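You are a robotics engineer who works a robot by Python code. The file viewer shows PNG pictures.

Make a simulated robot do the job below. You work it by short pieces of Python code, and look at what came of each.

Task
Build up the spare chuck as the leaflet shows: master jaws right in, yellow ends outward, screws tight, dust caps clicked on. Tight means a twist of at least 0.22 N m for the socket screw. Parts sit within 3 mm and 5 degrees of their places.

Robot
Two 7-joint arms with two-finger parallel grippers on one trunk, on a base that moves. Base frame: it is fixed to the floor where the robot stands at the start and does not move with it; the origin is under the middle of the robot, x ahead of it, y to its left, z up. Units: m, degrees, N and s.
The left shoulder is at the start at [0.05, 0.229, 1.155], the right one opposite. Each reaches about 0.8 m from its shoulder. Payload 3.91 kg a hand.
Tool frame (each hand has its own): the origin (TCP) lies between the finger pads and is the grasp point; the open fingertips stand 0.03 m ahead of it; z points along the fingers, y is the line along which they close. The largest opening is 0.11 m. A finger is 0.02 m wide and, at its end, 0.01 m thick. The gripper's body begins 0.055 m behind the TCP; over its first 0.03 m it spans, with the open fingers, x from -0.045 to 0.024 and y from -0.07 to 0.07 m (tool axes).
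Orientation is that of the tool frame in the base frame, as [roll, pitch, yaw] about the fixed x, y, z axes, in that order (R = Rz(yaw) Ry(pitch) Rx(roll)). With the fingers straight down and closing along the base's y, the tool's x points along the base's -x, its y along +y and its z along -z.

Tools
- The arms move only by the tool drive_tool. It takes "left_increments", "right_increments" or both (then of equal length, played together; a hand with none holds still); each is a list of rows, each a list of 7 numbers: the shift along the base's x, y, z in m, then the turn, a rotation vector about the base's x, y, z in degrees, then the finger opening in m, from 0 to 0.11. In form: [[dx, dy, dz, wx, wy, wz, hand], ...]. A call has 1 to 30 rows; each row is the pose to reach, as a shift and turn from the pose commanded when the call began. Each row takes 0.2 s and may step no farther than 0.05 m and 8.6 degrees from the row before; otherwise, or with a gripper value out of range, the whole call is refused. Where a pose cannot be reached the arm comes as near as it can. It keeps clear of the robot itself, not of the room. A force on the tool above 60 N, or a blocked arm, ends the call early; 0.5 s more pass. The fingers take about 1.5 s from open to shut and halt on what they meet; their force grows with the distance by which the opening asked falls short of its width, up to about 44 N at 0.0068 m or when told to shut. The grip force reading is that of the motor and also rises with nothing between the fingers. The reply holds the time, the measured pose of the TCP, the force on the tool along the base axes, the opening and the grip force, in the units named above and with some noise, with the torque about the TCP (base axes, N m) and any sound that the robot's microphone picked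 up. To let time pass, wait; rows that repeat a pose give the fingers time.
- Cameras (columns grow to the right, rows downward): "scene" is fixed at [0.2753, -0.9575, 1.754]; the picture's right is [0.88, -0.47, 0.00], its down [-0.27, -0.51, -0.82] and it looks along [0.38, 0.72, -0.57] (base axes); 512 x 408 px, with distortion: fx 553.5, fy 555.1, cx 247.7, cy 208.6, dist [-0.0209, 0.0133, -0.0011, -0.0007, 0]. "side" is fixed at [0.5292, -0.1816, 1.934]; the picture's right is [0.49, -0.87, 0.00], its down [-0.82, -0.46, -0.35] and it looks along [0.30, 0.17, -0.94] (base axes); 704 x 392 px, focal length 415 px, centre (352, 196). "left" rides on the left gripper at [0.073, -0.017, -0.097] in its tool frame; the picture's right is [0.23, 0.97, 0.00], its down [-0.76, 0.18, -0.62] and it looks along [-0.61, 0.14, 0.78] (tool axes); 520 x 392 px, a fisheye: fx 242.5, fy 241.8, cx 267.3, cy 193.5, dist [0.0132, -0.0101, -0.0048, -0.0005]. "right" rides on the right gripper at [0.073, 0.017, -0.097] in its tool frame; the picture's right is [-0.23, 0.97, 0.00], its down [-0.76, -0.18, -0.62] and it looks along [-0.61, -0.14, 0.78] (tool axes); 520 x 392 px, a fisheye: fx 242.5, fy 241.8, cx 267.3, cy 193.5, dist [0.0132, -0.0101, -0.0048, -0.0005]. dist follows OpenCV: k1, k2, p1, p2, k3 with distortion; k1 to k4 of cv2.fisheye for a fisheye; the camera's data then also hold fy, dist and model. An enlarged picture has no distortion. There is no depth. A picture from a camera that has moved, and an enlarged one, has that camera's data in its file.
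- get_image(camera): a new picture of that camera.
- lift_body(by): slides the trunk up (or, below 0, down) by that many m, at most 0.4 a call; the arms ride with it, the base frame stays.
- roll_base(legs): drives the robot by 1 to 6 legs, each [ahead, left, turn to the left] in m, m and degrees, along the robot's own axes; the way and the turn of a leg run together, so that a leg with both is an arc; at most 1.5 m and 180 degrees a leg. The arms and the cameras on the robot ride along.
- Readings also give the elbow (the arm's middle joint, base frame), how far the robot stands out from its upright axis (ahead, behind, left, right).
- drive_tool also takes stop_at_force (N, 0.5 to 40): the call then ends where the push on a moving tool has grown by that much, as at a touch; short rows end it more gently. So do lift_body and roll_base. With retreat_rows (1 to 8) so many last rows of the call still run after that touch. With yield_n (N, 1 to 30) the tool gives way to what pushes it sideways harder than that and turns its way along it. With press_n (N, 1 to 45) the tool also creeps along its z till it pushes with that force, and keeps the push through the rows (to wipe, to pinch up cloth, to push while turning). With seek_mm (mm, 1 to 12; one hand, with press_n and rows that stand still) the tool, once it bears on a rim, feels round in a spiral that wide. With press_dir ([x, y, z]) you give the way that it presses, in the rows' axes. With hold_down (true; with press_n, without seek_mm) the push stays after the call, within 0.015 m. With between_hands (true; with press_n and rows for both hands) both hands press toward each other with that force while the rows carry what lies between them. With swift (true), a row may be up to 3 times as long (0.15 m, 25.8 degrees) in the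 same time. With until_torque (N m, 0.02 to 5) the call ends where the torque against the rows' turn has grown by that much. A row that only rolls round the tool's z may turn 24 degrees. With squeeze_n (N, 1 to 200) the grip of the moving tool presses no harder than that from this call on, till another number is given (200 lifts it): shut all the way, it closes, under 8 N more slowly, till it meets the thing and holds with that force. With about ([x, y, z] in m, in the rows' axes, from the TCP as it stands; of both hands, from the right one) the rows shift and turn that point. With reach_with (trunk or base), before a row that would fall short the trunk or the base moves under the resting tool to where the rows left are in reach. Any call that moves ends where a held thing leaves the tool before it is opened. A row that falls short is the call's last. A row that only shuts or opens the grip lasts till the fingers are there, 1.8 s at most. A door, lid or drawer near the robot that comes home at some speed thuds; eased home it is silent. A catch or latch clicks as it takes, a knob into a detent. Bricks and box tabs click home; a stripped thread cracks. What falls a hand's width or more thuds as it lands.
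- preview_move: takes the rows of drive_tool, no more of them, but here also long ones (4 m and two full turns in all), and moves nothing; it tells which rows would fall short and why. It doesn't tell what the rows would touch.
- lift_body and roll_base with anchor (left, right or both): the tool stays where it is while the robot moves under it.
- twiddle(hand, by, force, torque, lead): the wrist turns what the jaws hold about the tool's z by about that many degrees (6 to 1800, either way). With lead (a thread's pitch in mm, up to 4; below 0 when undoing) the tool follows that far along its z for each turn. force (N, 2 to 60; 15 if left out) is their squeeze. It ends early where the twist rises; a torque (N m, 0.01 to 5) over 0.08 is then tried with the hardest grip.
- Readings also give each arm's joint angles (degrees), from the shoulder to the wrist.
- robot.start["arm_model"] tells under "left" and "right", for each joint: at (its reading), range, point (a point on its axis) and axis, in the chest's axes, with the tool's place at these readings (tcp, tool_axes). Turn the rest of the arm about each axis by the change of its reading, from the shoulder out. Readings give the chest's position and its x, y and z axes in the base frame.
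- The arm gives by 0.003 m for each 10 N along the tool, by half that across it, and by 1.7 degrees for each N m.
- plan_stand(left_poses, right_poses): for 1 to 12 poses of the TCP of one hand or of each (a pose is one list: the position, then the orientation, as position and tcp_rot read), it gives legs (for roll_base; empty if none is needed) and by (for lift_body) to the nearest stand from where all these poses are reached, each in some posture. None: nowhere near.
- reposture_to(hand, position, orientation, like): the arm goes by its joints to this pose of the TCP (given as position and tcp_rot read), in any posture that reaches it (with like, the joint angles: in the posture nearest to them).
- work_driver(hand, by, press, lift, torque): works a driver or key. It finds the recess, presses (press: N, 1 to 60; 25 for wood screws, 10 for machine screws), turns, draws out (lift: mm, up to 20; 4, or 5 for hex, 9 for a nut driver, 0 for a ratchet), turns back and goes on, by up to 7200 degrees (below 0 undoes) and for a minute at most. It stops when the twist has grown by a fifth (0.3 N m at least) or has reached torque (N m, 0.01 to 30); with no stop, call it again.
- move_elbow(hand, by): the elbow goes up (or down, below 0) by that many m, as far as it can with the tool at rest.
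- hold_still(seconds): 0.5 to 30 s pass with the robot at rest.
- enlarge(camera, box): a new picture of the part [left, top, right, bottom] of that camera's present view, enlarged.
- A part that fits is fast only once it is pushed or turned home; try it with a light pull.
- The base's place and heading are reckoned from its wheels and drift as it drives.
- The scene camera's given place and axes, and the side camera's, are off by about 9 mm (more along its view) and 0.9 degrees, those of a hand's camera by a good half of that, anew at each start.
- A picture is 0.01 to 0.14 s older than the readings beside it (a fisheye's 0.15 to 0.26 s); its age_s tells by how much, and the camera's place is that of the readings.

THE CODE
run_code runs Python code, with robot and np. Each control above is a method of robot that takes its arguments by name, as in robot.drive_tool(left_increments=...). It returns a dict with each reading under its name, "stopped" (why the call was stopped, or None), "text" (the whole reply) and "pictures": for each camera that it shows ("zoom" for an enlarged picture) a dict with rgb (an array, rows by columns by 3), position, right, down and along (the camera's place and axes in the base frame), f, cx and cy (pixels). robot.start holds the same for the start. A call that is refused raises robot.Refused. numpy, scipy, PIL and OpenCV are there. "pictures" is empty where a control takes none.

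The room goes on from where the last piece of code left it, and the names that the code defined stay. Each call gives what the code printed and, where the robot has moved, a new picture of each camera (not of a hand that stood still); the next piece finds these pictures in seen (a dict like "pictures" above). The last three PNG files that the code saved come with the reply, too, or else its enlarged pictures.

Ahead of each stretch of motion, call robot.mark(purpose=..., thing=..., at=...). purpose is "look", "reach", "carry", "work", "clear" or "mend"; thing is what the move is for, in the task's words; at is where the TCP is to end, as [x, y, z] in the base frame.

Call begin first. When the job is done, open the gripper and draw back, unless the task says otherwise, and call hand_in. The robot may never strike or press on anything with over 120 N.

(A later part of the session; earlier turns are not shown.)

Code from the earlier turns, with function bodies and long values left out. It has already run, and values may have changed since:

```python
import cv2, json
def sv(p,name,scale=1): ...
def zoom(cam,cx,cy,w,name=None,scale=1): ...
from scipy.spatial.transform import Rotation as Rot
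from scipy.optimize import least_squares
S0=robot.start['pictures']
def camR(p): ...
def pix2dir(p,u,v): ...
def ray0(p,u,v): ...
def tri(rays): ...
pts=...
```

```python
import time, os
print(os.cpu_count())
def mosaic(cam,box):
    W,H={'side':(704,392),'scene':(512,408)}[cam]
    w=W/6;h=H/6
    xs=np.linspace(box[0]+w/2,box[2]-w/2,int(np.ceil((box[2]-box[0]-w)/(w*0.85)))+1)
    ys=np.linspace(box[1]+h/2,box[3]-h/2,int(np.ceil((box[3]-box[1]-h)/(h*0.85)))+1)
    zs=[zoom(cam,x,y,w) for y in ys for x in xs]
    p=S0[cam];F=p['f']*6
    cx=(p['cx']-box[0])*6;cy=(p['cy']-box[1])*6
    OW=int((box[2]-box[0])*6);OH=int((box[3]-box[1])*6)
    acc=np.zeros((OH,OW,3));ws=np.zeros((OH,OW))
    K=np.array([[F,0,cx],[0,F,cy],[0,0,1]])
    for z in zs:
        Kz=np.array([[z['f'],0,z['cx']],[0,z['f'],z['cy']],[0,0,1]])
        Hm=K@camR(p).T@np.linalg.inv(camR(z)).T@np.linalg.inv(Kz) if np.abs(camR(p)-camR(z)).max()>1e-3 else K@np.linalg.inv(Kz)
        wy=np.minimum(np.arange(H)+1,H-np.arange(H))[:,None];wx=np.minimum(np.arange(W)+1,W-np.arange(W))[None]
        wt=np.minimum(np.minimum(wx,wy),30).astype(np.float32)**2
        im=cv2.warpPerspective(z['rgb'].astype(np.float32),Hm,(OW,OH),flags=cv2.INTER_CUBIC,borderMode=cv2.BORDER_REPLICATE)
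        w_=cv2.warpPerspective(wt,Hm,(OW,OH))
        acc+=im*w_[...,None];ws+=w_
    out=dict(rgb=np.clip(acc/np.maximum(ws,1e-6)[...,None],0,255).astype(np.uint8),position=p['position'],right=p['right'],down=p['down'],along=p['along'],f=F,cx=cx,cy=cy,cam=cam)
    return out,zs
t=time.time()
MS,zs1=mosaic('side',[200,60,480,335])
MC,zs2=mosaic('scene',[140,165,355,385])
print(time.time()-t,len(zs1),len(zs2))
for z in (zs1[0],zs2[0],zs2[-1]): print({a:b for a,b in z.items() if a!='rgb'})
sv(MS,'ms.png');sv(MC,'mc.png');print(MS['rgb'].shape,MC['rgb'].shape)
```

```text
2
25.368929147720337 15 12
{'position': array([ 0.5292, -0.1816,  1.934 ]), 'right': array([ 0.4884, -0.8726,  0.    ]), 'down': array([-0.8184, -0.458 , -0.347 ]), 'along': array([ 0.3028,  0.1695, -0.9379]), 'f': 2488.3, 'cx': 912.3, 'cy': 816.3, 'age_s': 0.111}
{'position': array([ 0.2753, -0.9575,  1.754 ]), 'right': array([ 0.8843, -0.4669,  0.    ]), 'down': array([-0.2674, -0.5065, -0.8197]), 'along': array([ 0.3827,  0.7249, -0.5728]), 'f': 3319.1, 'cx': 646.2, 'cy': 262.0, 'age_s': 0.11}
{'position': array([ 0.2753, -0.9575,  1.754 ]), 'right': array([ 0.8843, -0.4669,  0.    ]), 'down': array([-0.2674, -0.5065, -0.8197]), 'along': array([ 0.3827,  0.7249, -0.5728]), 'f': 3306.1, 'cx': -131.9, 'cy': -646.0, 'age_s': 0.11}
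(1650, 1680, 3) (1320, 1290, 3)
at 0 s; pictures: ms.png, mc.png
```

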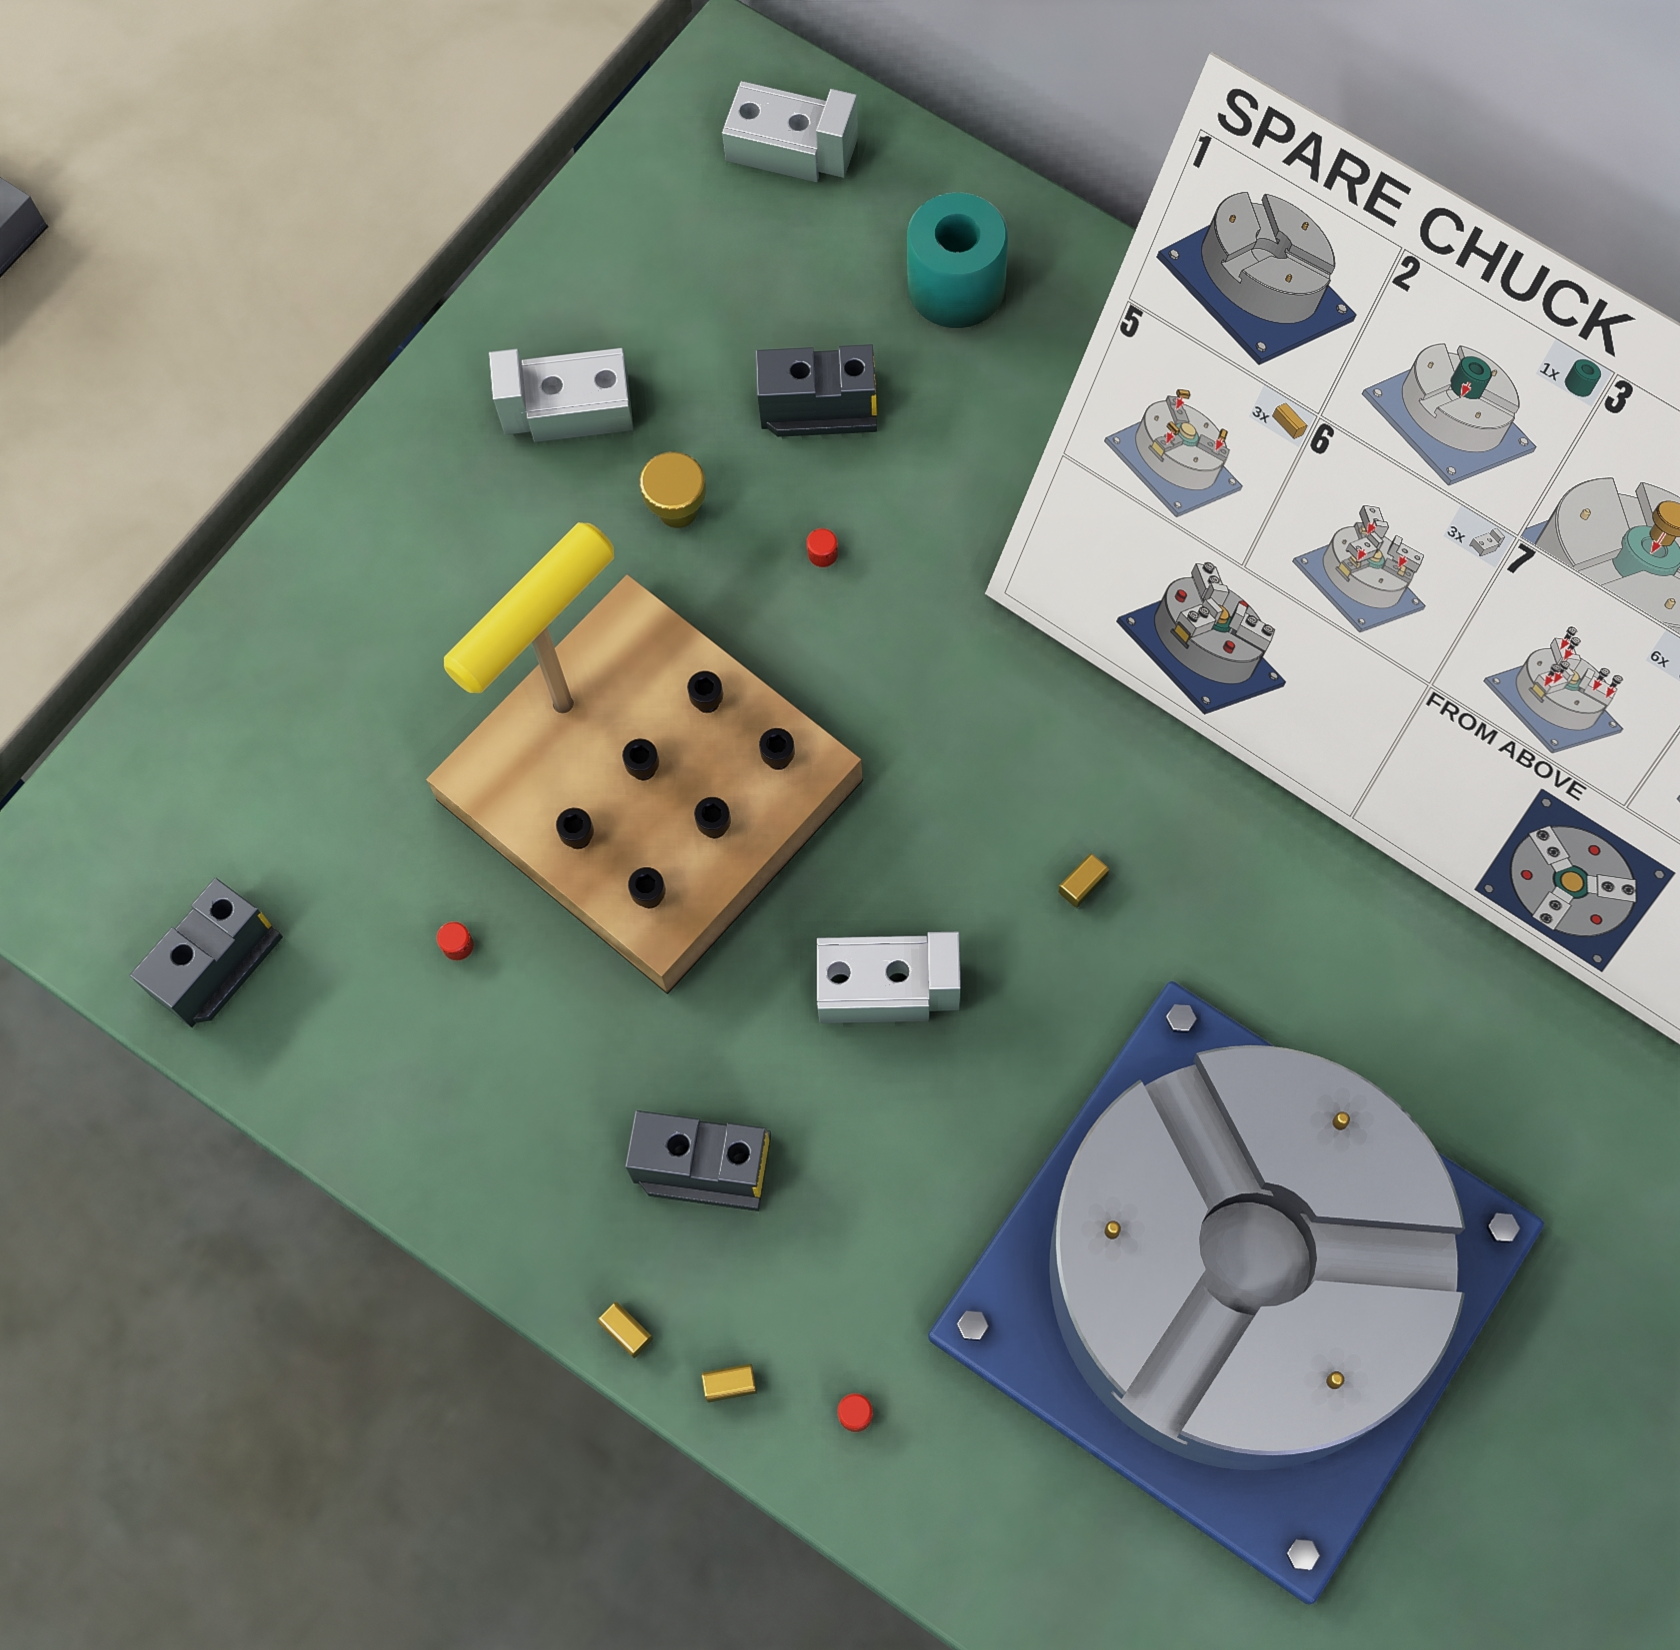

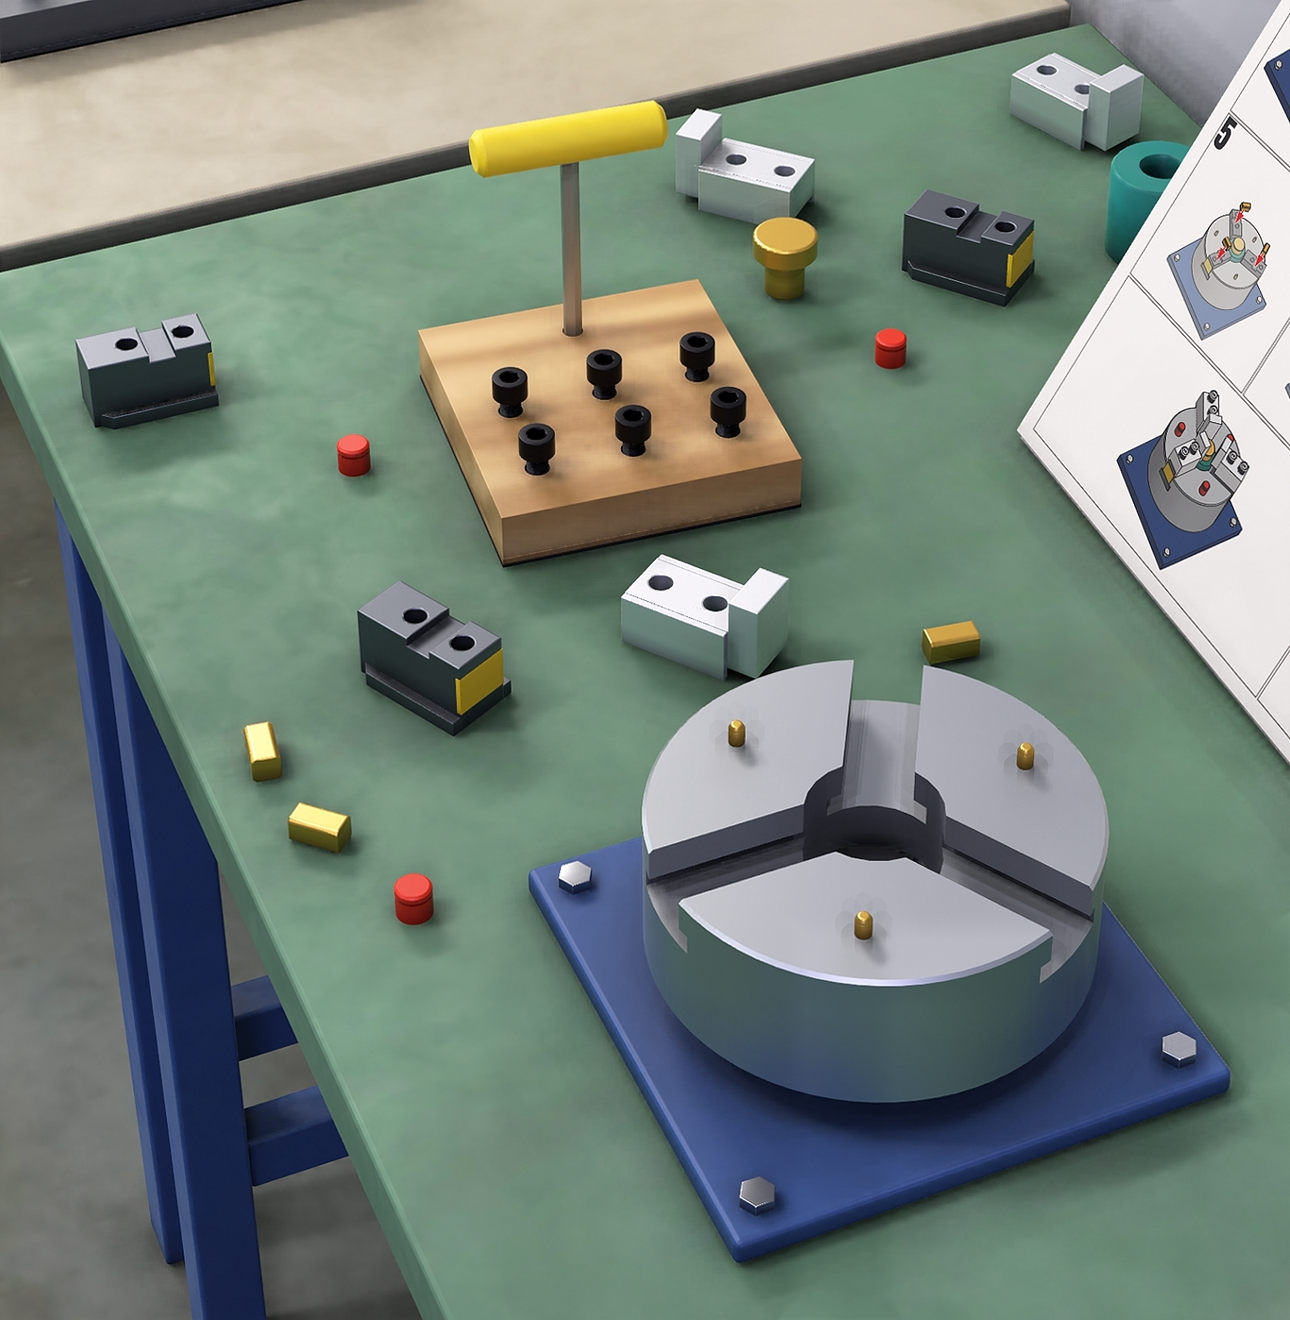

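```python
from scipy.ndimage import map_coordinates, gaussian_filter
def refine_blob(p,u,v,r,n=48,rng=0.45):
    # ellipse fit to strongest radial edge around (u,v); r = approx (ru,rv)
    g=gaussian_filter(p['rgb'].astype(float),(0.8,0.8,0)) if 'g' not in p else p['g']; p['g']=g
    ru,rv=r
    for it in range(3):
        P=[]
        for a in np.linspace(0,2*np.pi,n,endpoint=False):
            s=np.linspace(1-rng,1+rng,41)
            X=u+s*ru*np.cos(a);Y=v+s*rv*np.sin(a)
            c=np.stack([map_coordinates(g[...,k],[Y,X],order=1) for k in range(3)],1)
            d=np.linalg.norm(np.gradient(c,axis=0),axis=1); i=int(np.argmax(d[1:-1]))+1
            P.append((X[i],Y[i]))
        P=np.array(P)
        def f(q):
            c,s_=np.cos(q[4]),np.sin(q[4]);d=P-q[:2]
            x=(c*d[:,0]+s_*d[:,1])/q[2];y=(-s_*d[:,0]+c*d[:,1])/q[3]
            return np.r_[(np.hypot(x,y)-1)*(q[2]+q[3])/2,q[4]*0.05]
        q=least_squares(f,[u,v,ru,rv,0],loss='cauchy',f_scale=0.4).x
        u,v=q[:2]
    return q
F={ 'mj1a':((800,370),(955,212),(10,9),(11,7)),'mj1b':((854,368),(1005,227),(10,9),(11,7)),
'mj2a':((182,954),(126,344),(11,11),(11,7)),'mj2b':((221,909),(183,331),(11,11),(11,7)),
'mj3a':((678,1145),(415,616),(11,11),(12,8)),'mj3b':((738,1154),(462,643),(11,11),(12,8)),
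'tj1b':((749,110),(1046,69),(10,8),(10,6)),'tj2a':((552,385),(736,159),(11,9),(11,6)),'tj2b':((605,378),(785,171),(11,9),(11,6)),
'tj3b':((839,972),(660,582),(12,11),(12,8)),'tj3a':((898,970),(715,603),(12,11),(12,8)),
'plug':((672,480),(785,236),(30,28),(31,19)),'bush':((956,232),(1160,166),(21,18),(21,12))}
obs={}
for k,(a,b,ra,rb) in F.items():
    qa=refine_blob(MS,*a,ra,rng=0.3);qb=refine_blob(MC,*b,rb,rng=0.3);obs[k]=(qa[:2],qb[:2]);print(k,qa,qb)
man={'B1':((973,1325),(575,874)),'B2':((1504,1227),(1179,1046)),'B3':((1303,1554),(757,1193)),
'blk1':((627,575),(698,280)),'blk2':((427,780),(418,330)),'blk3':((665,978),(502,517)),'blk4':((861,762),(801,459)),
'cap1':((822,543),(891,337)),'cap2':((453,937),(353,444)),'cap3':((855,1411),(414,886)),'leafBL':((985,594),(1017,432))}
def sheet(items,name,half=24,sc=5,cols=8):
    tiles=[]
    for p,u,v,lab in items:
        M=np.array([[sc,0,-(u-half)*sc],[0,sc,-(v-half)*sc]],float)
        t=cv2.warpAffine(p['rgb'],M,(2*half*sc,2*half*sc),flags=cv2.INTER_CUBIC).copy()
        c=half*sc
        cv2.line(t,(c-8,c),(c+8,c),(255,0,255),1);cv2.line(t,(c,c-8),(c,c+8),(255,0,255),1)
        cv2.putText(t,lab,(3,14),0,0.5,(255,255,0),1);tiles.append(t)
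    while len(tiles)%cols: tiles.append(np.zeros_like(tiles[0]))
    sv(np.vstack([np.hstack(tiles[i:i+cols]) for i in range(0,len(tiles),cols)]),name)
obs.update({k:(np.array(a,float),np.array(b,float)) for k,(a,b) in man.items()})
it=[]
for k,(a,b) in obs.items(): it+=[(MS,*a,k),(MC,*b,k)]
sheet(it,'a.png',half=22,sc=4)
```

```text
mj1a [798.864  368.1188   9.8156   9.1234  -0.0987] [954.5186 210.303    2.6008  -2.6008  -0.    ]
mj1b [851.3998 358.567    8.7488  -8.7488  -0.    ] [1004.3056  228.0021   12.0018  -12.0018    0.    ]
mj2a [181.4316 954.7304  11.5946   9.7842  -0.5324] [125.9941 337.6483   8.9977  10.8923   4.6463]
mj2b [221.1677 909.1654  11.2096   9.7583  -0.5844] [224.5661 306.3606  10.2211 -10.2211   0.    ]
mj3a [ 677.6901 1144.7535   11.3992   10.721    -0.5465] [414.7579 615.6598  11.7206   7.6099  -0.0435]
mj3b [ 737.7581 1153.0679   11.4488   10.6112   -3.7718] [461.6265 642.8376  12.202    7.6476  -0.053 ]
tj1b [748.9047 110.6089  10.0538   8.0496  -0.037 ] [1046.0673   69.6466    9.581     4.7546    0.0808]
tj2a [551.4449 385.0642  10.5275   9.0833  -0.2015] [735.6525 158.98    10.0915   5.5107   0.0388]
tj2b [604.9819 378.6802  10.756    8.9149  -0.1777] [784.0757 170.6761  10.276    5.3519   0.0476]
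tj3b [838.1987 972.2118  11.8901  10.8685  -0.3115] [660.2675 582.3806  12.4734   7.7841   0.0303]
tj3a [897.2018 970.9047  11.6061  10.791   -0.2441] [714.751  603.1414  12.4189   7.8649   0.0391]
plug [670.7489 480.3396  31.0032  28.1115  -0.056 ] [784.9995 235.0373  31.4815  18.3227   0.0407]
bush [956.9285 232.6273  22.3981  19.0741   0.0618] [1159.4404  165.7236   20.3198   12.2328    0.0823]
at 0 s; pictures: a.png
```

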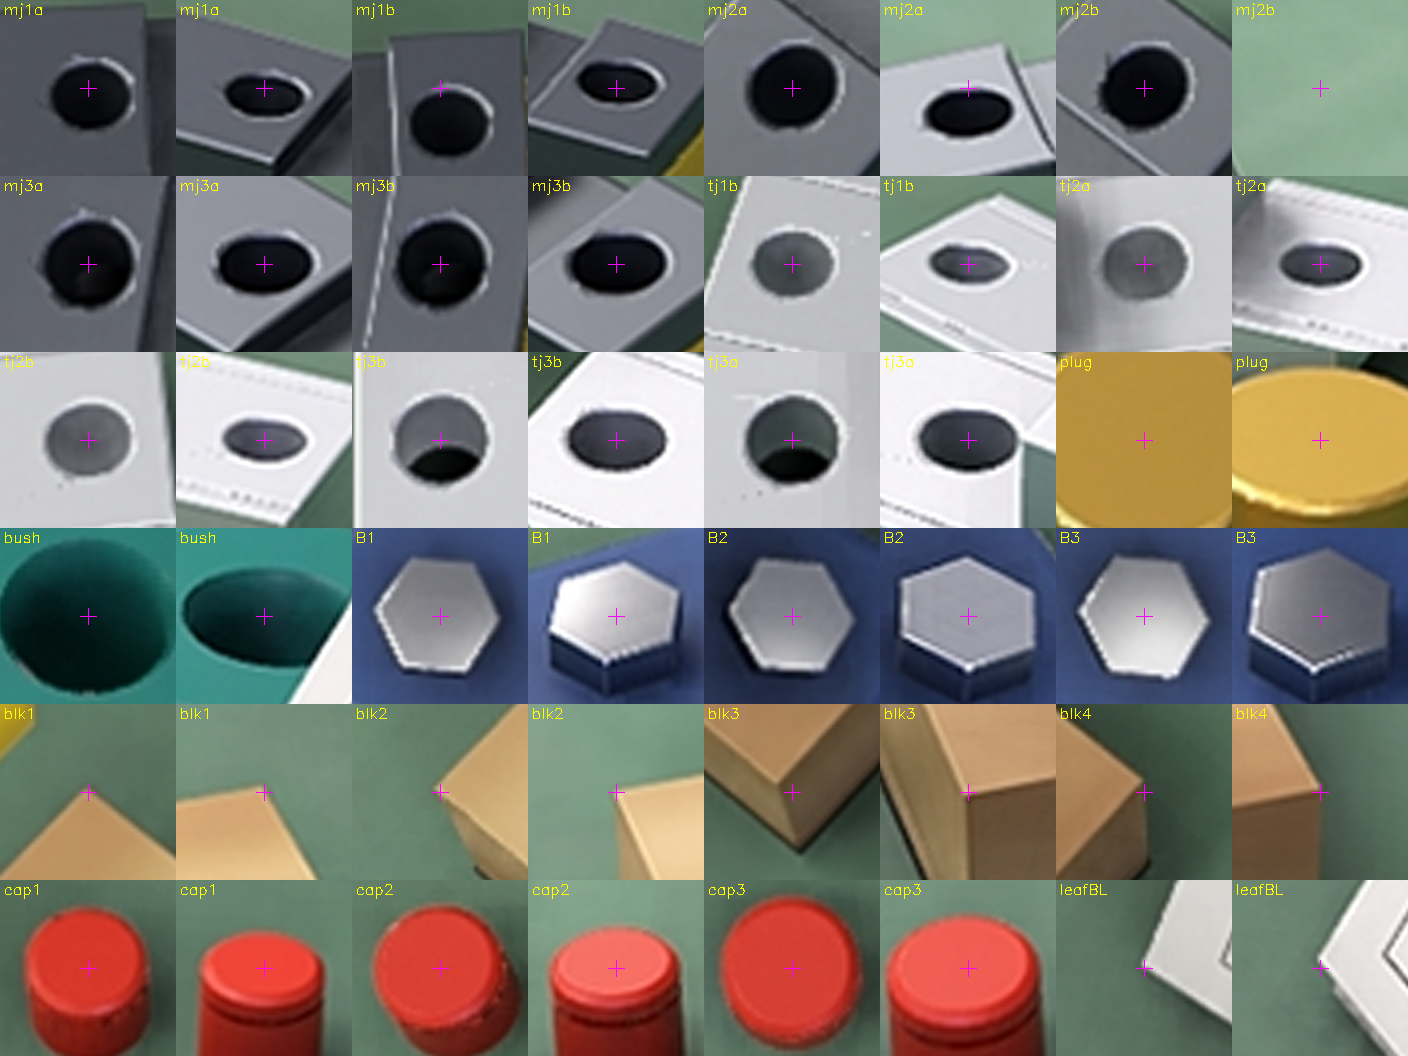

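```python
from scipy import ndimage as ndi
def darkc(p,u,v,half=16,frac=0.5):
    u0,v0=int(round(u)),int(round(v))
    g=p['rgb'][v0-half:v0+half+1,u0-half:u0+half+1].astype(float).mean(2)
    g=cv2.resize(g,None,fx=4,fy=4,interpolation=cv2.INTER_CUBIC)
    c=g.shape[0]//2
    lo=np.median(g[c-8:c+8,c-8:c+8]);hi=np.median(np.r_[g[:8].ravel(),g[-8:].ravel(),g[:,:8].ravel(),g[:,-8:].ravel()])
    lab,_=ndi.label(g<lo+(hi-lo)*frac);m=ndi.binary_fill_holes(lab==lab[c,c]);y,x=ndi.center_of_mass(m)
    return np.array([(x+.5)/4-.5+u0-half,(y+.5)/4-.5+v0-half])
for k in ['mj1a','mj1b','mj2a','mj2b','mj3a','mj3b']:
    a,b=F[k][:2];obs[k]=(darkc(MS,*a,14),darkc(MC,*b,14));print(k,obs[k])
obs['blk3']=(np.array([661.5,976.]),np.array([502,517.5]));obs['blk4']=(np.array([860.5,760.]),np.array([801,458.5]))
obs['blk1']=(np.array([626.7,574.3]),np.array([698,279.]));obs['blk2']=(np.array([426.5,779.5]),np.array([418,330.]))
obs['cap1']=(np.array([821.7,541.8]),np.array([890.5,336.3]));obs['cap2']=(np.array([452.3,936]),np.array([352.6,443.5]));obs['cap3']=(np.array([854.3,1410.7]),np.array([413.3,885.5]))
obs['B1']=(np.array([972.3,1324.7]),np.array([574.7,873.3]));obs['B2']=(np.array([1503.6,1226.6]),np.array([1179,1045.5]));obs['B3']=(np.array([1302.7,1554.2]),np.array([757.3,1192]))
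groups={'mj':[k for k in obs if k[:2]=='mj'],'tj':[k for k in obs if k[:2]=='tj'],'B':['B1','B2','B3'],'blk':['blk1','blk2','blk3','blk4'],'cap':['cap1','cap2','cap3']}
def orth(R):
    U,_,Vt=np.linalg.svd(R);return U@Vt
def corr_cam(p,c):
    R=orth(camR(p));return np.array(p['position'])+R@c[:3],R@Rot.from_rotvec(c[3:]).as_matrix()
def projc(p,c,X):
    o,R=corr_cam(p,c);x=(np.atleast_2d(X)-o)@R
    return np.c_[p['cx']+p['f']*x[:,0]/x[:,2],p['cy']+p['f']*x[:,1]/x[:,2]]
keys=list(obs);X0=np.array([tri([ray0(MS,*obs[k][0]),ray0(MC,*obs[k][1])])[0] for k in keys])
A=np.array([obs[k][0] for k in keys]);B=np.array([obs[k][1] for k in keys])
sig=np.array([.005,.005,.009,*np.radians([.55]*3)])
def f(q):
    X=q[12:].reshape(-1,3)
    r=[((projc(MS,q[:6],X)-A)/0.5).ravel(),((projc(MC,q[6:12],X)-B)/0.5).ravel(),q[:6]/sig,q[6:12]/sig]
    for g in groups.values():
        z=X[[keys.index(k) for k in g],2];r.append((z-z.mean())/0.0001)
    return np.concatenate(r)
s=least_squares(f,np.r_[np.zeros(12),X0.ravel()],loss='soft_l1',x_scale=0.001)
CAL={'side':s.x[:6],'scene':s.x[6:12]};print(CAL)
X=s.x[12:].reshape(-1,3);P0=dict(zip(keys,X))
for k,x,a,b in zip(keys,X,projc(MS,s.x[:6],X)-A,projc(MC,s.x[6:12],X)-B): print(k,x,a.round(1),b.round(1))
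for a,b in [('mj1a','mj1b'),('mj2a','mj2b'),('mj3a','mj3b'),('tj2a','tj2b'),('tj3a','tj3b'),('B1','B3'),('B3','B2'),('blk1','blk2'),('blk2','blk3'),('blk3','blk4'),('blk4','blk1')]: d=P0[b]-P0[a];print(a,b,np.linalg.norm(d).round(5),np.degrees(np.arctan2(d[1],d[0])).round(2))
```

```text
mj1a (array([799.2243, 370.358 ]), array([954.2441, 212.2203]))
mj1b (array([853.3169, 367.6985]), array([1004.1308,  226.65  ]))
mj2a (array([181.3449, 954.6478]), array([126.0266, 343.8734]))
mj2b (array([221.0879, 909.2019]), array([182.0815, 331.4298]))
mj3a (array([ 677.6211, 1144.9059]), array([414.5326, 615.8211]))
mj3b (array([ 737.6636, 1153.2149]), array([461.6062, 642.8342]))
{'side': array([ 0.0002, -0.0002,  0.0003,  0.0003, -0.0074, -0.0037]), 'scene': array([-0.0003,  0.    , -0.0002,  0.0134,  0.001 ,  0.0084])}
mj1a [1.0552 0.1885 0.8468] [0.1 0.1] [-0.  -0.1]
mj1b [1.0698 0.1658 0.8468] [0.1 0. ] [-0.  -0.1]
mj2a [0.6534 0.28   0.8468] [-0.1  0.1] [ 0.1 -0. ]
mj2b [0.6803 0.2768 0.8468] [-0.1  0.1] [ 0.2 -0. ]
mj3a [0.6897 0.0362 0.8468] [-0.1  0. ] [0.1 0.1]
mj3b [0.6997 0.0111 0.8468] [-0.2  0. ] [0.2 0.1]
tj1b [1.181  0.2938 0.8376] [ 0.  -0.1] [-0.1  0.1]
tj2a [0.9913 0.296  0.8376] [ 0.  -0.1] [-0.   0.1]
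tj2b [1.0076 0.2744 0.8376] [ 0. -0.] [-0.  0.]
tj3b [0.7962 0.0159 0.8376] [-0.1  0.2] [ 0.2 -0.1]
tj3a [ 0.8101 -0.0074  0.8376] [-0.1  0.2] [ 0.2 -0.1]
plug [0.9718 0.2126 0.8457] [ 0.3 -0.3] [-0.5  0.1]
bush [1.154  0.1541 0.8632] [-0.6  0.5] [ 1.3 -0.2]
B1 [ 0.6875 -0.1152  0.8295] [-0.2  0.1] [0.2 0. ]
B2 [ 0.8421 -0.3     0.8295] [-0.1 -0.1] [0.  0.1]
B3 [ 0.6723 -0.285   0.8295] [ 0.3 -0. ] [-0.2 -0.1]
blk1 [0.9194 0.2061 0.8408] [ 0.4 -0. ] [-0.4 -0.2]
blk2 [0.7819 0.2321 0.8408] [-0.1 -0.1] [-0.   0.2]
blk3 [0.7542 0.0849 0.8408] [ 0.  -0.1] [-0.1  0.1]
blk4 [0.8911 0.0587 0.8408] [ 0.1 -0.1] [-0.1  0. ]
cap1 [0.987  0.1366 0.8266] [-0.1 -0.2] [-0.   0.3]
cap2 [0.7255 0.1835 0.8266] [0.1 0.2] [ 0.  -0.6]
cap3 [ 0.6303 -0.0884  0.8266] [ 0.2 -0.3] [-0.3  0.1]
leafBL [1.0058 0.0544 0.8169] [ 0.1 -0.1] [-0.1  0. ]
mj1a mj1b 0.02703 -57.38
mj2a mj2b 0.0271 -6.8
mj3a mj3b 0.02703 -68.45
tj2a tj2b 0.02701 -52.89
tj3a tj3b 0.02709 120.78
B1 B3 0.17047 -95.11
B3 B2 0.17043 -5.07
blk1 blk2 0.13995 169.32
blk2 blk3 0.14975 -100.65
blk3 blk4 0.1394 -10.84
blk4 blk1 0.15014 79.14
at 0 s; pictures: none, as the robot has not moved
```

```python
def calib(p,cam=None):
    cam=cam or p['cam'];q=dict(p);base=S0[cam]
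    o,R=corr_cam(base,CAL[cam]);q['o']=o;q['R']=R;return q
MSc=calib(MS);MCc=calib(MC)
def proj(p,X):
    x=(np.atleast_2d(X)-p['o'])@p['R']
    return np.c_[p['cx']+p['f']*x[:,0]/x[:,2],p['cy']+p['f']*x[:,1]/x[:,2]]
def ray(p,u,v):
    d=p['R']@np.array([(u-p['cx'])/p['f'],(v-p['cy'])/p['f'],1]);return p['o'],d/np.linalg.norm(d)
def onz(p,u,v,z):
    o,d=ray(p,u,v);return o+d*(z-o[2])/d[2]
def crop(p,box,sc,name=None,step=20,lines=None,gain=1.0,gamma=1.0):
    l,t,r,b=box
    M=np.array([[sc,0,-l*sc],[0,sc,-t*sc]],float)
    im=cv2.warpAffine(p['rgb'],M,(int((r-l)*sc),int((b-t)*sc)),flags=cv2.INTER_CUBIC)
    im=np.clip(255*(im/255.)**gamma*gain,0,255).astype(np.uint8).copy()
    if step:
        for x in range(int(np.ceil(l/step))*step,int(r),step):
            cv2.line(im,(int((x-l)*sc),0),(int((x-l)*sc),8),(255,255,0),1);cv2.putText(im,str(x),(int((x-l)*sc)-14,20),0,0.4,(255,255,0),1)
        for y in range(int(np.ceil(t/step))*step,int(b),step):
            cv2.line(im,(0,int((y-t)*sc)),(8,int((y-t)*sc)),(255,255,0),1);cv2.putText(im,str(y),(10,int((y-t)*sc)+4),0,0.4,(255,255,0),1)
    for L in lines or []:
        uv=(proj(p,L)-[l,t])*sc
        if len(uv)==1: cv2.drawMarker(im,tuple(np.round(uv[0]).astype(int).tolist()),(255,0,255),cv2.MARKER_CROSS,12,1)
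        else: cv2.polylines(im,[np.round(uv*16).astype(np.int32)],False,(255,0,255),1,cv2.LINE_AA,4)
    if name: sv(im,name)
    return im
crop(MCc,(630,640,1120,1120),2.5,'a.png',gamma=0.7);crop(MSc,(1030,1020,1490,1480),2.5,'b.png');
```

```text
at 0 s; pictures: a.png, b.png
```

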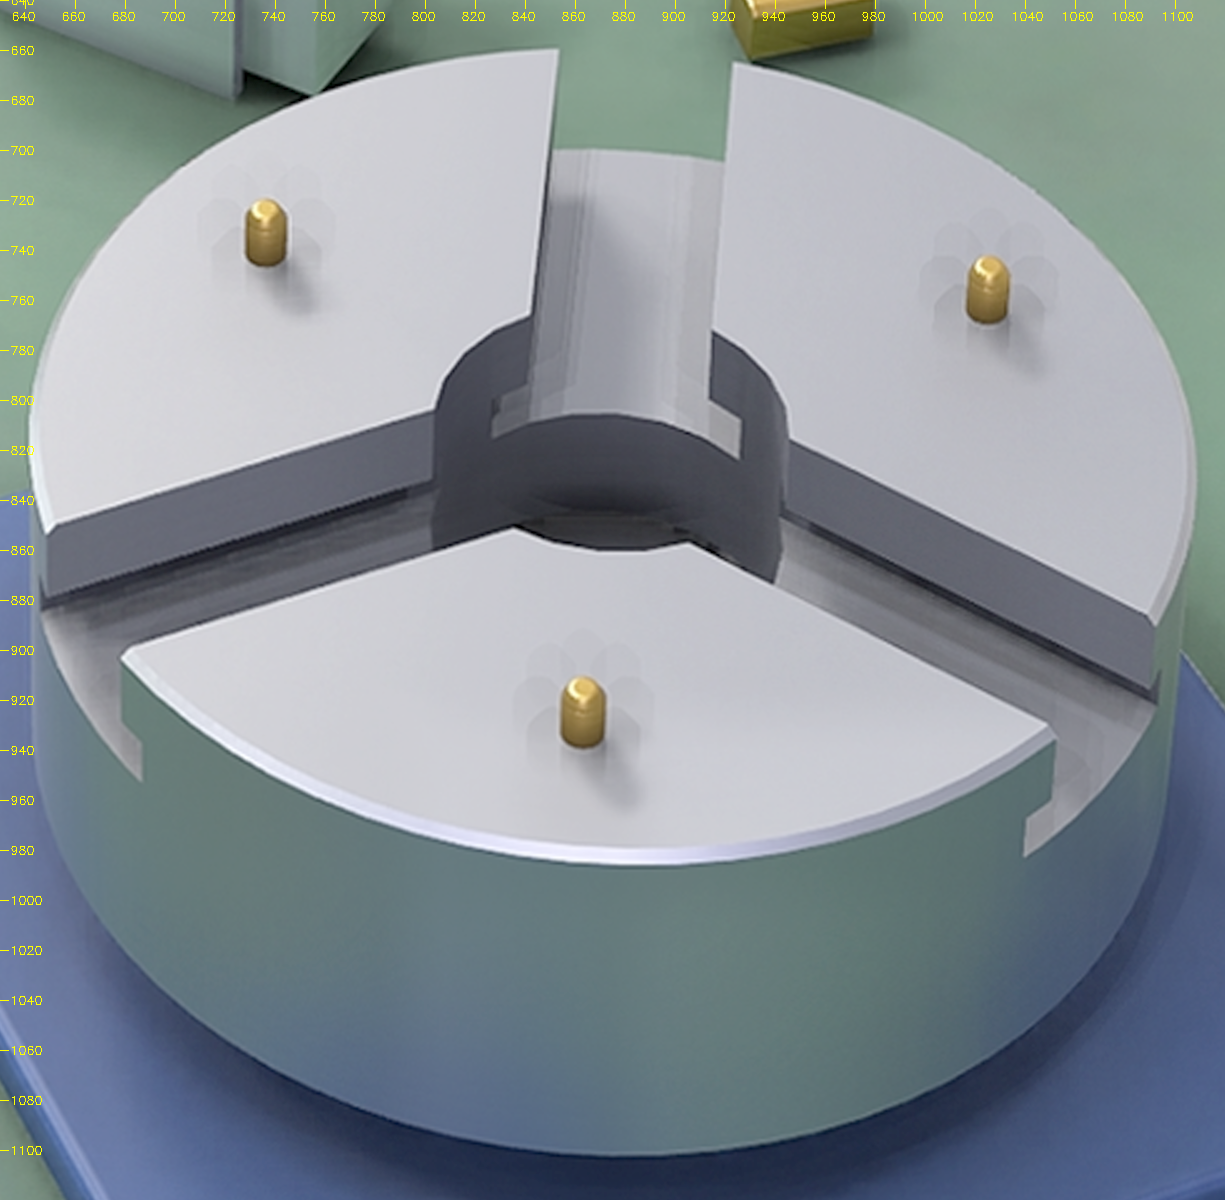

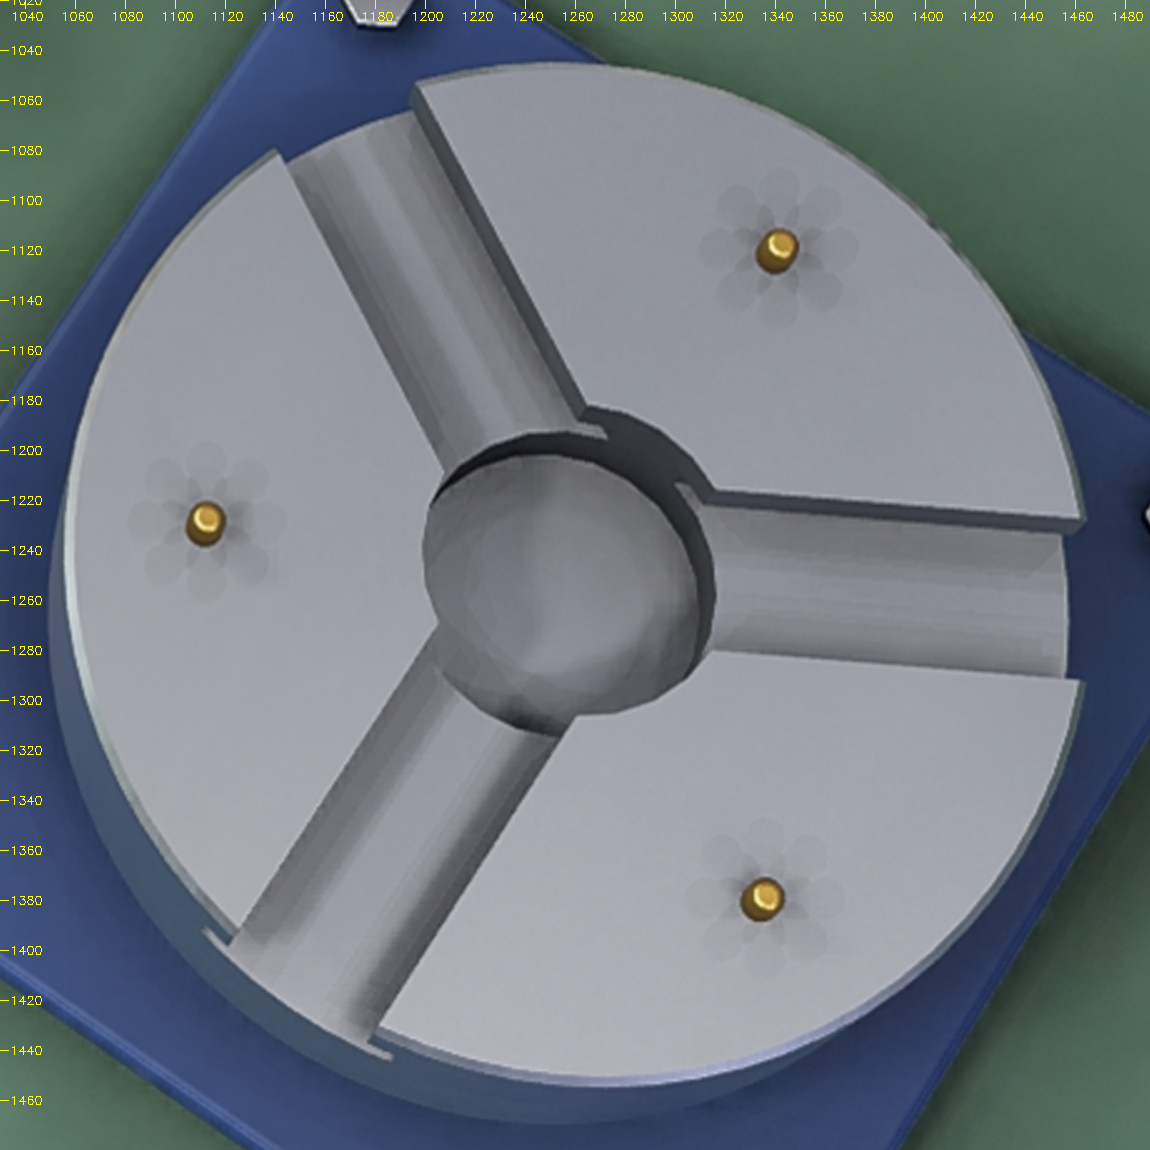

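```python
cs=lambda x,y:(630+x/2.5,640+y/2.5); ss=lambda x,y:(1030+x/2.5,1020+y/2.5)
C={'A1':((531,315),(447,470)),'A2':((712,330),(587,405)),'B1':((436,408),(440,625)),'B2':((514,528),(577,714)),'C1':((789,438),(713,488)),'C2':((691,541),(710,650)),
'A1o':((558,50),(279,154)),'A2o':((734,62),(421,87)),'B1o':((55,525),(241,928)),'B2o':((131,647),(380,1025)),'C1o':((1147,615),(1078,518)),'C2o':((1045,724),(1077,679)),
'n1':((266,207),(207,517)),'n2':((989,263),(782,244)),'n3':((583,685),(767,895)),'flB':((143,782),(392,1058)),'flA2':((741,460),(607,440))}
CP={}
for k,(a,b) in C.items():
    CP[k],e=tri([ray(MCc,*cs(*a)),ray(MSc,*ss(*b))]);print(k,CP[k],np.round(e,5))
def getg(p,s=0.8):
    key='g%g'%s
    if key not in p: p[key]=gaussian_filter(p['rgb'].astype(np.float32),(s,s,0))
    return p[key]
def edgefit(model,q0,rngs=(4,2.5,1.5),fixed=(),prior=None,verbose=True,minstr=2.0):
    # model(q)-> list of (picture, Nx3 polyline samples)
    q=np.array(q0,float);free=[i for i in range(len(q)) if i not in fixed]
    for rg in rngs:
        T=[]
        for p,L in model(q):
            uv=proj(p,L);t=np.gradient(uv,axis=0);t/=np.linalg.norm(t,axis=1)[:,None]+1e-12;n=np.c_[-t[:,1],t[:,0]]
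            s=np.arange(-rg-.5,rg+.51,0.125);XY=uv[:,None]+s[None,:,None]*n[:,None]
            g=getg(p);c=np.stack([map_coordinates(g[...,k],[XY[...,1],XY[...,0]],order=3,prefilter=False,mode='nearest') for k in range(3)],-1)
            d=np.linalg.norm(np.gradient(c,axis=1),axis=2)*8;i=np.argmax(d,1)
            ok=(i>0)&(i<len(s)-1)&(d.max(1)>minstr)
            T.append((uv+s[i][:,None]*n,n,ok))
        def f(x):
            qq=q.copy();qq[free]=x
            r=[((proj(p,L)-e)*n).sum(1)*ok for (p,L),(e,n,ok) in zip(model(qq),T)]
            if prior is not None: r.append(prior(qq))
            r.append((x-q[free])*1.0)
            return np.concatenate(r)
        so=least_squares(f,q[free],loss='cauchy',f_scale=0.5,x_scale=1e-3);q[free]=so.x
    if verbose:
        r=f(so.x);ok=np.concatenate([t[2] for t in T]);r=r[:len(ok)][ok];print('n',ok.sum(),'/',len(ok),'med',np.median(np.abs(r)).round(2),'inl',(np.abs(r)<1).mean().round(2))
    return q
def seg(a,b,n=12,m=0.1):
    s=np.linspace(m,1-m,n)[:,None];return np.array(a)*(1-s)+np.array(b)*s
def arc(c,r,a0=0,a1=360,n=36):
    a=np.radians(np.linspace(a0,a1,n));return np.array(c)+np.c_[r*np.cos(a),r*np.sin(a),0*a]
def Rz(d): return Rot.from_euler('z',d,degrees=True).as_matrix()
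def tf(x,y,z,yaw):
    R=Rz(yaw);return lambda L:np.asarray(L,float)@R.T+[x,y,z]
cen=np.mean([CP[k] for k in ['A1','A2','B1','B2','C1','C2']],0);print(cen)
for s_ in 'ABC':
    d=(CP[s_+'1o']+CP[s_+'2o'])/2-cen;print(s_,np.degrees(np.arctan2(d[1],d[0])),np.linalg.norm(d),np.linalg.norm(CP[s_+'1o']-CP[s_+'2o']),np.linalg.norm(CP[s_+'1']-cen))
for k in ['n1','n2','n3']: d=CP[k]-cen;print(k,np.degrees(np.arctan2(d[1],d[0])),np.hypot(*d[:2]),d[2])
```

```text
A1 [ 0.767  -0.1819  0.9052] [0.0004 0.0004]
A2 [ 0.7886 -0.1974  0.9051] [0. 0.]
B1 [ 0.7437 -0.1928  0.9058] [0.0001 0.0001]
B2 [ 0.7417 -0.219   0.9051] [0.0002 0.0002]
C1 [ 0.7865 -0.2219  0.9047] [0. 0.]
C2 [ 0.7623 -0.2335  0.9052] [0.0002 0.0002]
A1o [ 0.8013 -0.1325  0.9049] [0.0002 0.0002]
A2o [ 0.8235 -0.1481  0.9052] [0.0001 0.0001]
B1o [ 0.6838 -0.1871  0.9053] [0.0003 0.0003]
B2o [ 0.6815 -0.2139  0.9055] [0.0001 0.0001]
C1o [ 0.8119 -0.2768  0.9048] [0. 0.]
C2o [ 0.7873 -0.2879  0.9051] [0.0003 0.0003]
n1 [ 0.7387 -0.1512  0.9143] [0.0001 0.0001]
n2 [ 0.8265 -0.2133  0.9146] [0.0001 0.0001]
n3 [ 0.729  -0.2584  0.9146] [0.0001 0.0001]
flB [ 0.6809 -0.2187  0.8832] [0.0003 0.0003]
flA2 [ 0.7907 -0.2035  0.8828] [0.0002 0.0002]
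[ 0.765  -0.2077  0.9052]
A 54.9033562124728 0.08246201888274571 0.027147297239806932 0.02592250182518036
B 174.9734349990089 0.08264483727978314 0.026884055740802323 0.02596074767138711
C -65.12742552680895 0.08225220728746736 0.026951974373125905 0.02578971900052376
n1 114.90023750230922 0.06235107076284365 0.009165704538585673
n2 -5.126840455974527 0.06178649480813479 0.009437543341394017
n3 -125.37143368574192 0.06210667873631473 0.009374909062134229
at 0 s; pictures: none, as the robot has not moved
```

```python
def chuckmodel(q):
    x,y,z,yaw,Ro,rb,w,dl,df,wf,db,H=q;yaw=np.degrees(yaw)
    out=[]
    for k in range(3):
        T=tf(x,y,z,yaw+120*k)
        for sg in (1,-1):
            L=T(seg([.024,sg*w/2,0],[.081,sg*w/2,0]));out+=[(MSc,L),(MCc,L)]
    T=tf(x,y,z,0)
    out.append((MCc,T(arc([0,0,0],rb,90,140,10))));out.append((MCc,T(arc([0,0,0],rb,-30,20,10))));out.append((MCc,T(arc([0,0,0],rb,-150,-100,10))))
    out.append((MSc,T(arc([0,0,0],rb,90,140,10))));out.append((MSc,T(arc([0,0,0],rb,-30,20,10))));out.append((MSc,T(arc([0,0,0],rb,-150,-100,10))))
    out.append((MCc,T(arc([0,0,-df],rb,25,85,12))));out.append((MSc,T(arc([0,0,-df],rb,30,80,12))))
    for a in (55,175,-65):
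        out.append((MCc,T(arc([0,0,-df],Ro,a-7,a+7,10))))
    for a in (55,-65): out.append((MSc,T(arc([0,0,-df],Ro,a-7,a+7,10))))
    out.append((MCc,T(arc([0,0,-H],Ro,-170,-70,20))))
    out.append((MSc,T(arc([0,0,-db],rb,-50,70,20))))
    T=tf(x,y,z,yaw+120);out.append((MCc,T(seg([.024,-w/2,-dl],[.081,-w/2,-dl]))))
    T=tf(x,y,z,yaw+240);out.append((MCc,T(seg([.024,w/2,-dl],[.081,w/2,-dl]))))
    return out
q=edgefit(chuckmodel,[.765,-.2077,.9052,np.radians(54.9),.085,.026,.027,.014,.022,.036,.046,.08],rngs=(6,4,2,1.5),fixed=(9,))
print(q,np.degrees(q[3]));QC=q
m=chuckmodel(q)
crop(MCc,(630,640,1120,1120),2.2,'a.png',gamma=0.7,lines=[L for p,L in m if p is MCc]);crop(MSc,(1030,1020,1490,1480),2.2,'b.png',lines=[L for p,L in m if p is MSc]);
```

```text
n 331 / 342 med 0.13 inl 0.99
[ 0.7648 -0.2077  0.9053  0.957   0.0852  0.0258  0.0268  0.014   0.0221  0.036   0.0413  0.0789] 54.832404751113565
at 0 s; pictures: a.png, b.png
```

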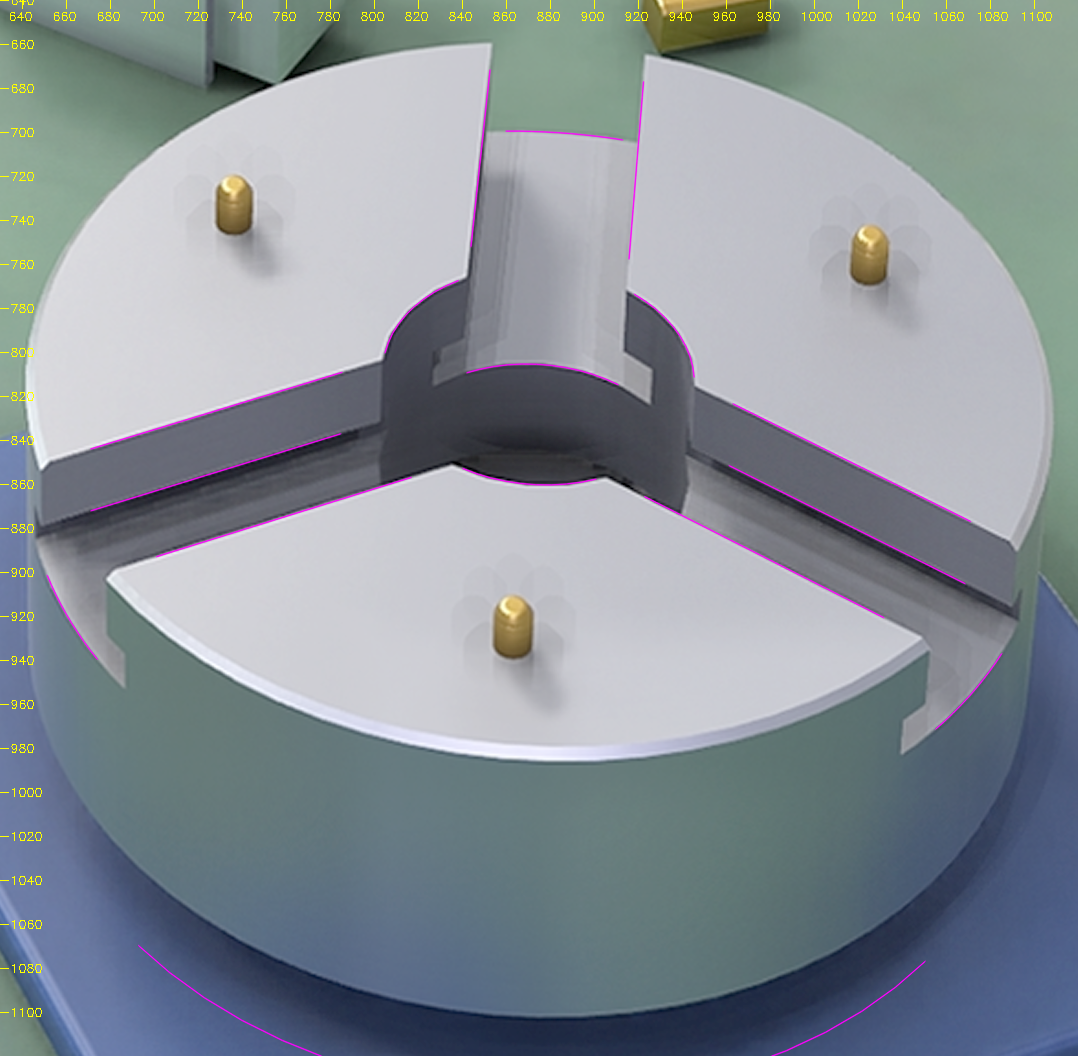

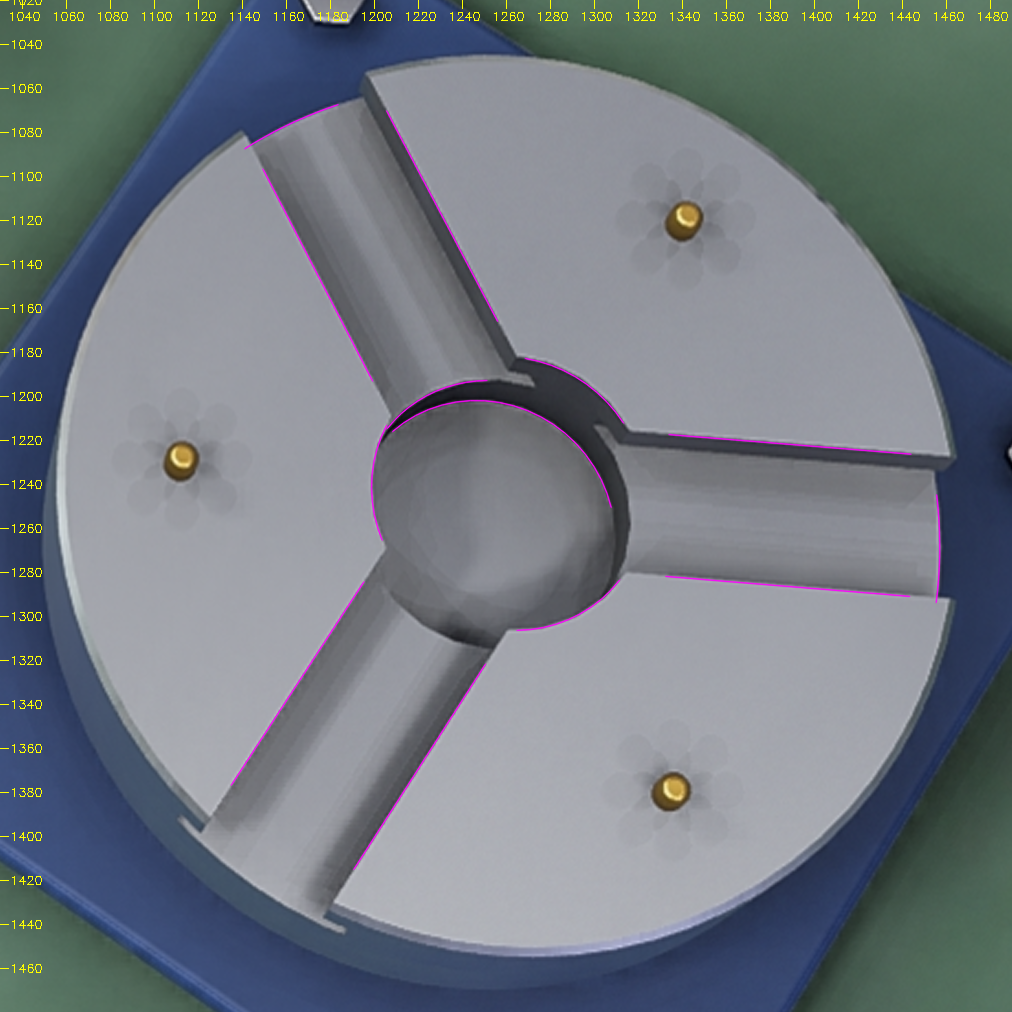

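```python
def hs(*ims):
    h=max(i.shape[0] for i in ims);return np.hstack([np.pad(i,((0,h-i.shape[0]),(0,4),(0,0))) for i in ims])
def vs(*ims):
    w=max(i.shape[1] for i in ims);return np.vstack([np.pad(i,((0,4),(0,w-i.shape[1]),(0,0))) for i in ims])
sv(vs(hs(crop(MCc,(345,570,525,745),4,gamma=0.55),crop(MSc,(610,1080,790,1230),4,gamma=0.55)),hs(crop(MCc,(60,295,240,440),4,gamma=0.55),crop(MSc,(115,870,295,1030),4,gamma=0.55))),'a.png')
sv(vs(hs(crop(MCc,(610,545,800,690),4),crop(MSc,(800,915,975,1035),4)),hs(crop(MCc,(660,100,830,240),4),crop(MSc,(475,335,650,455),4))),'b.png')
```

```text
at 0 s; pictures: a.png, b.png
```

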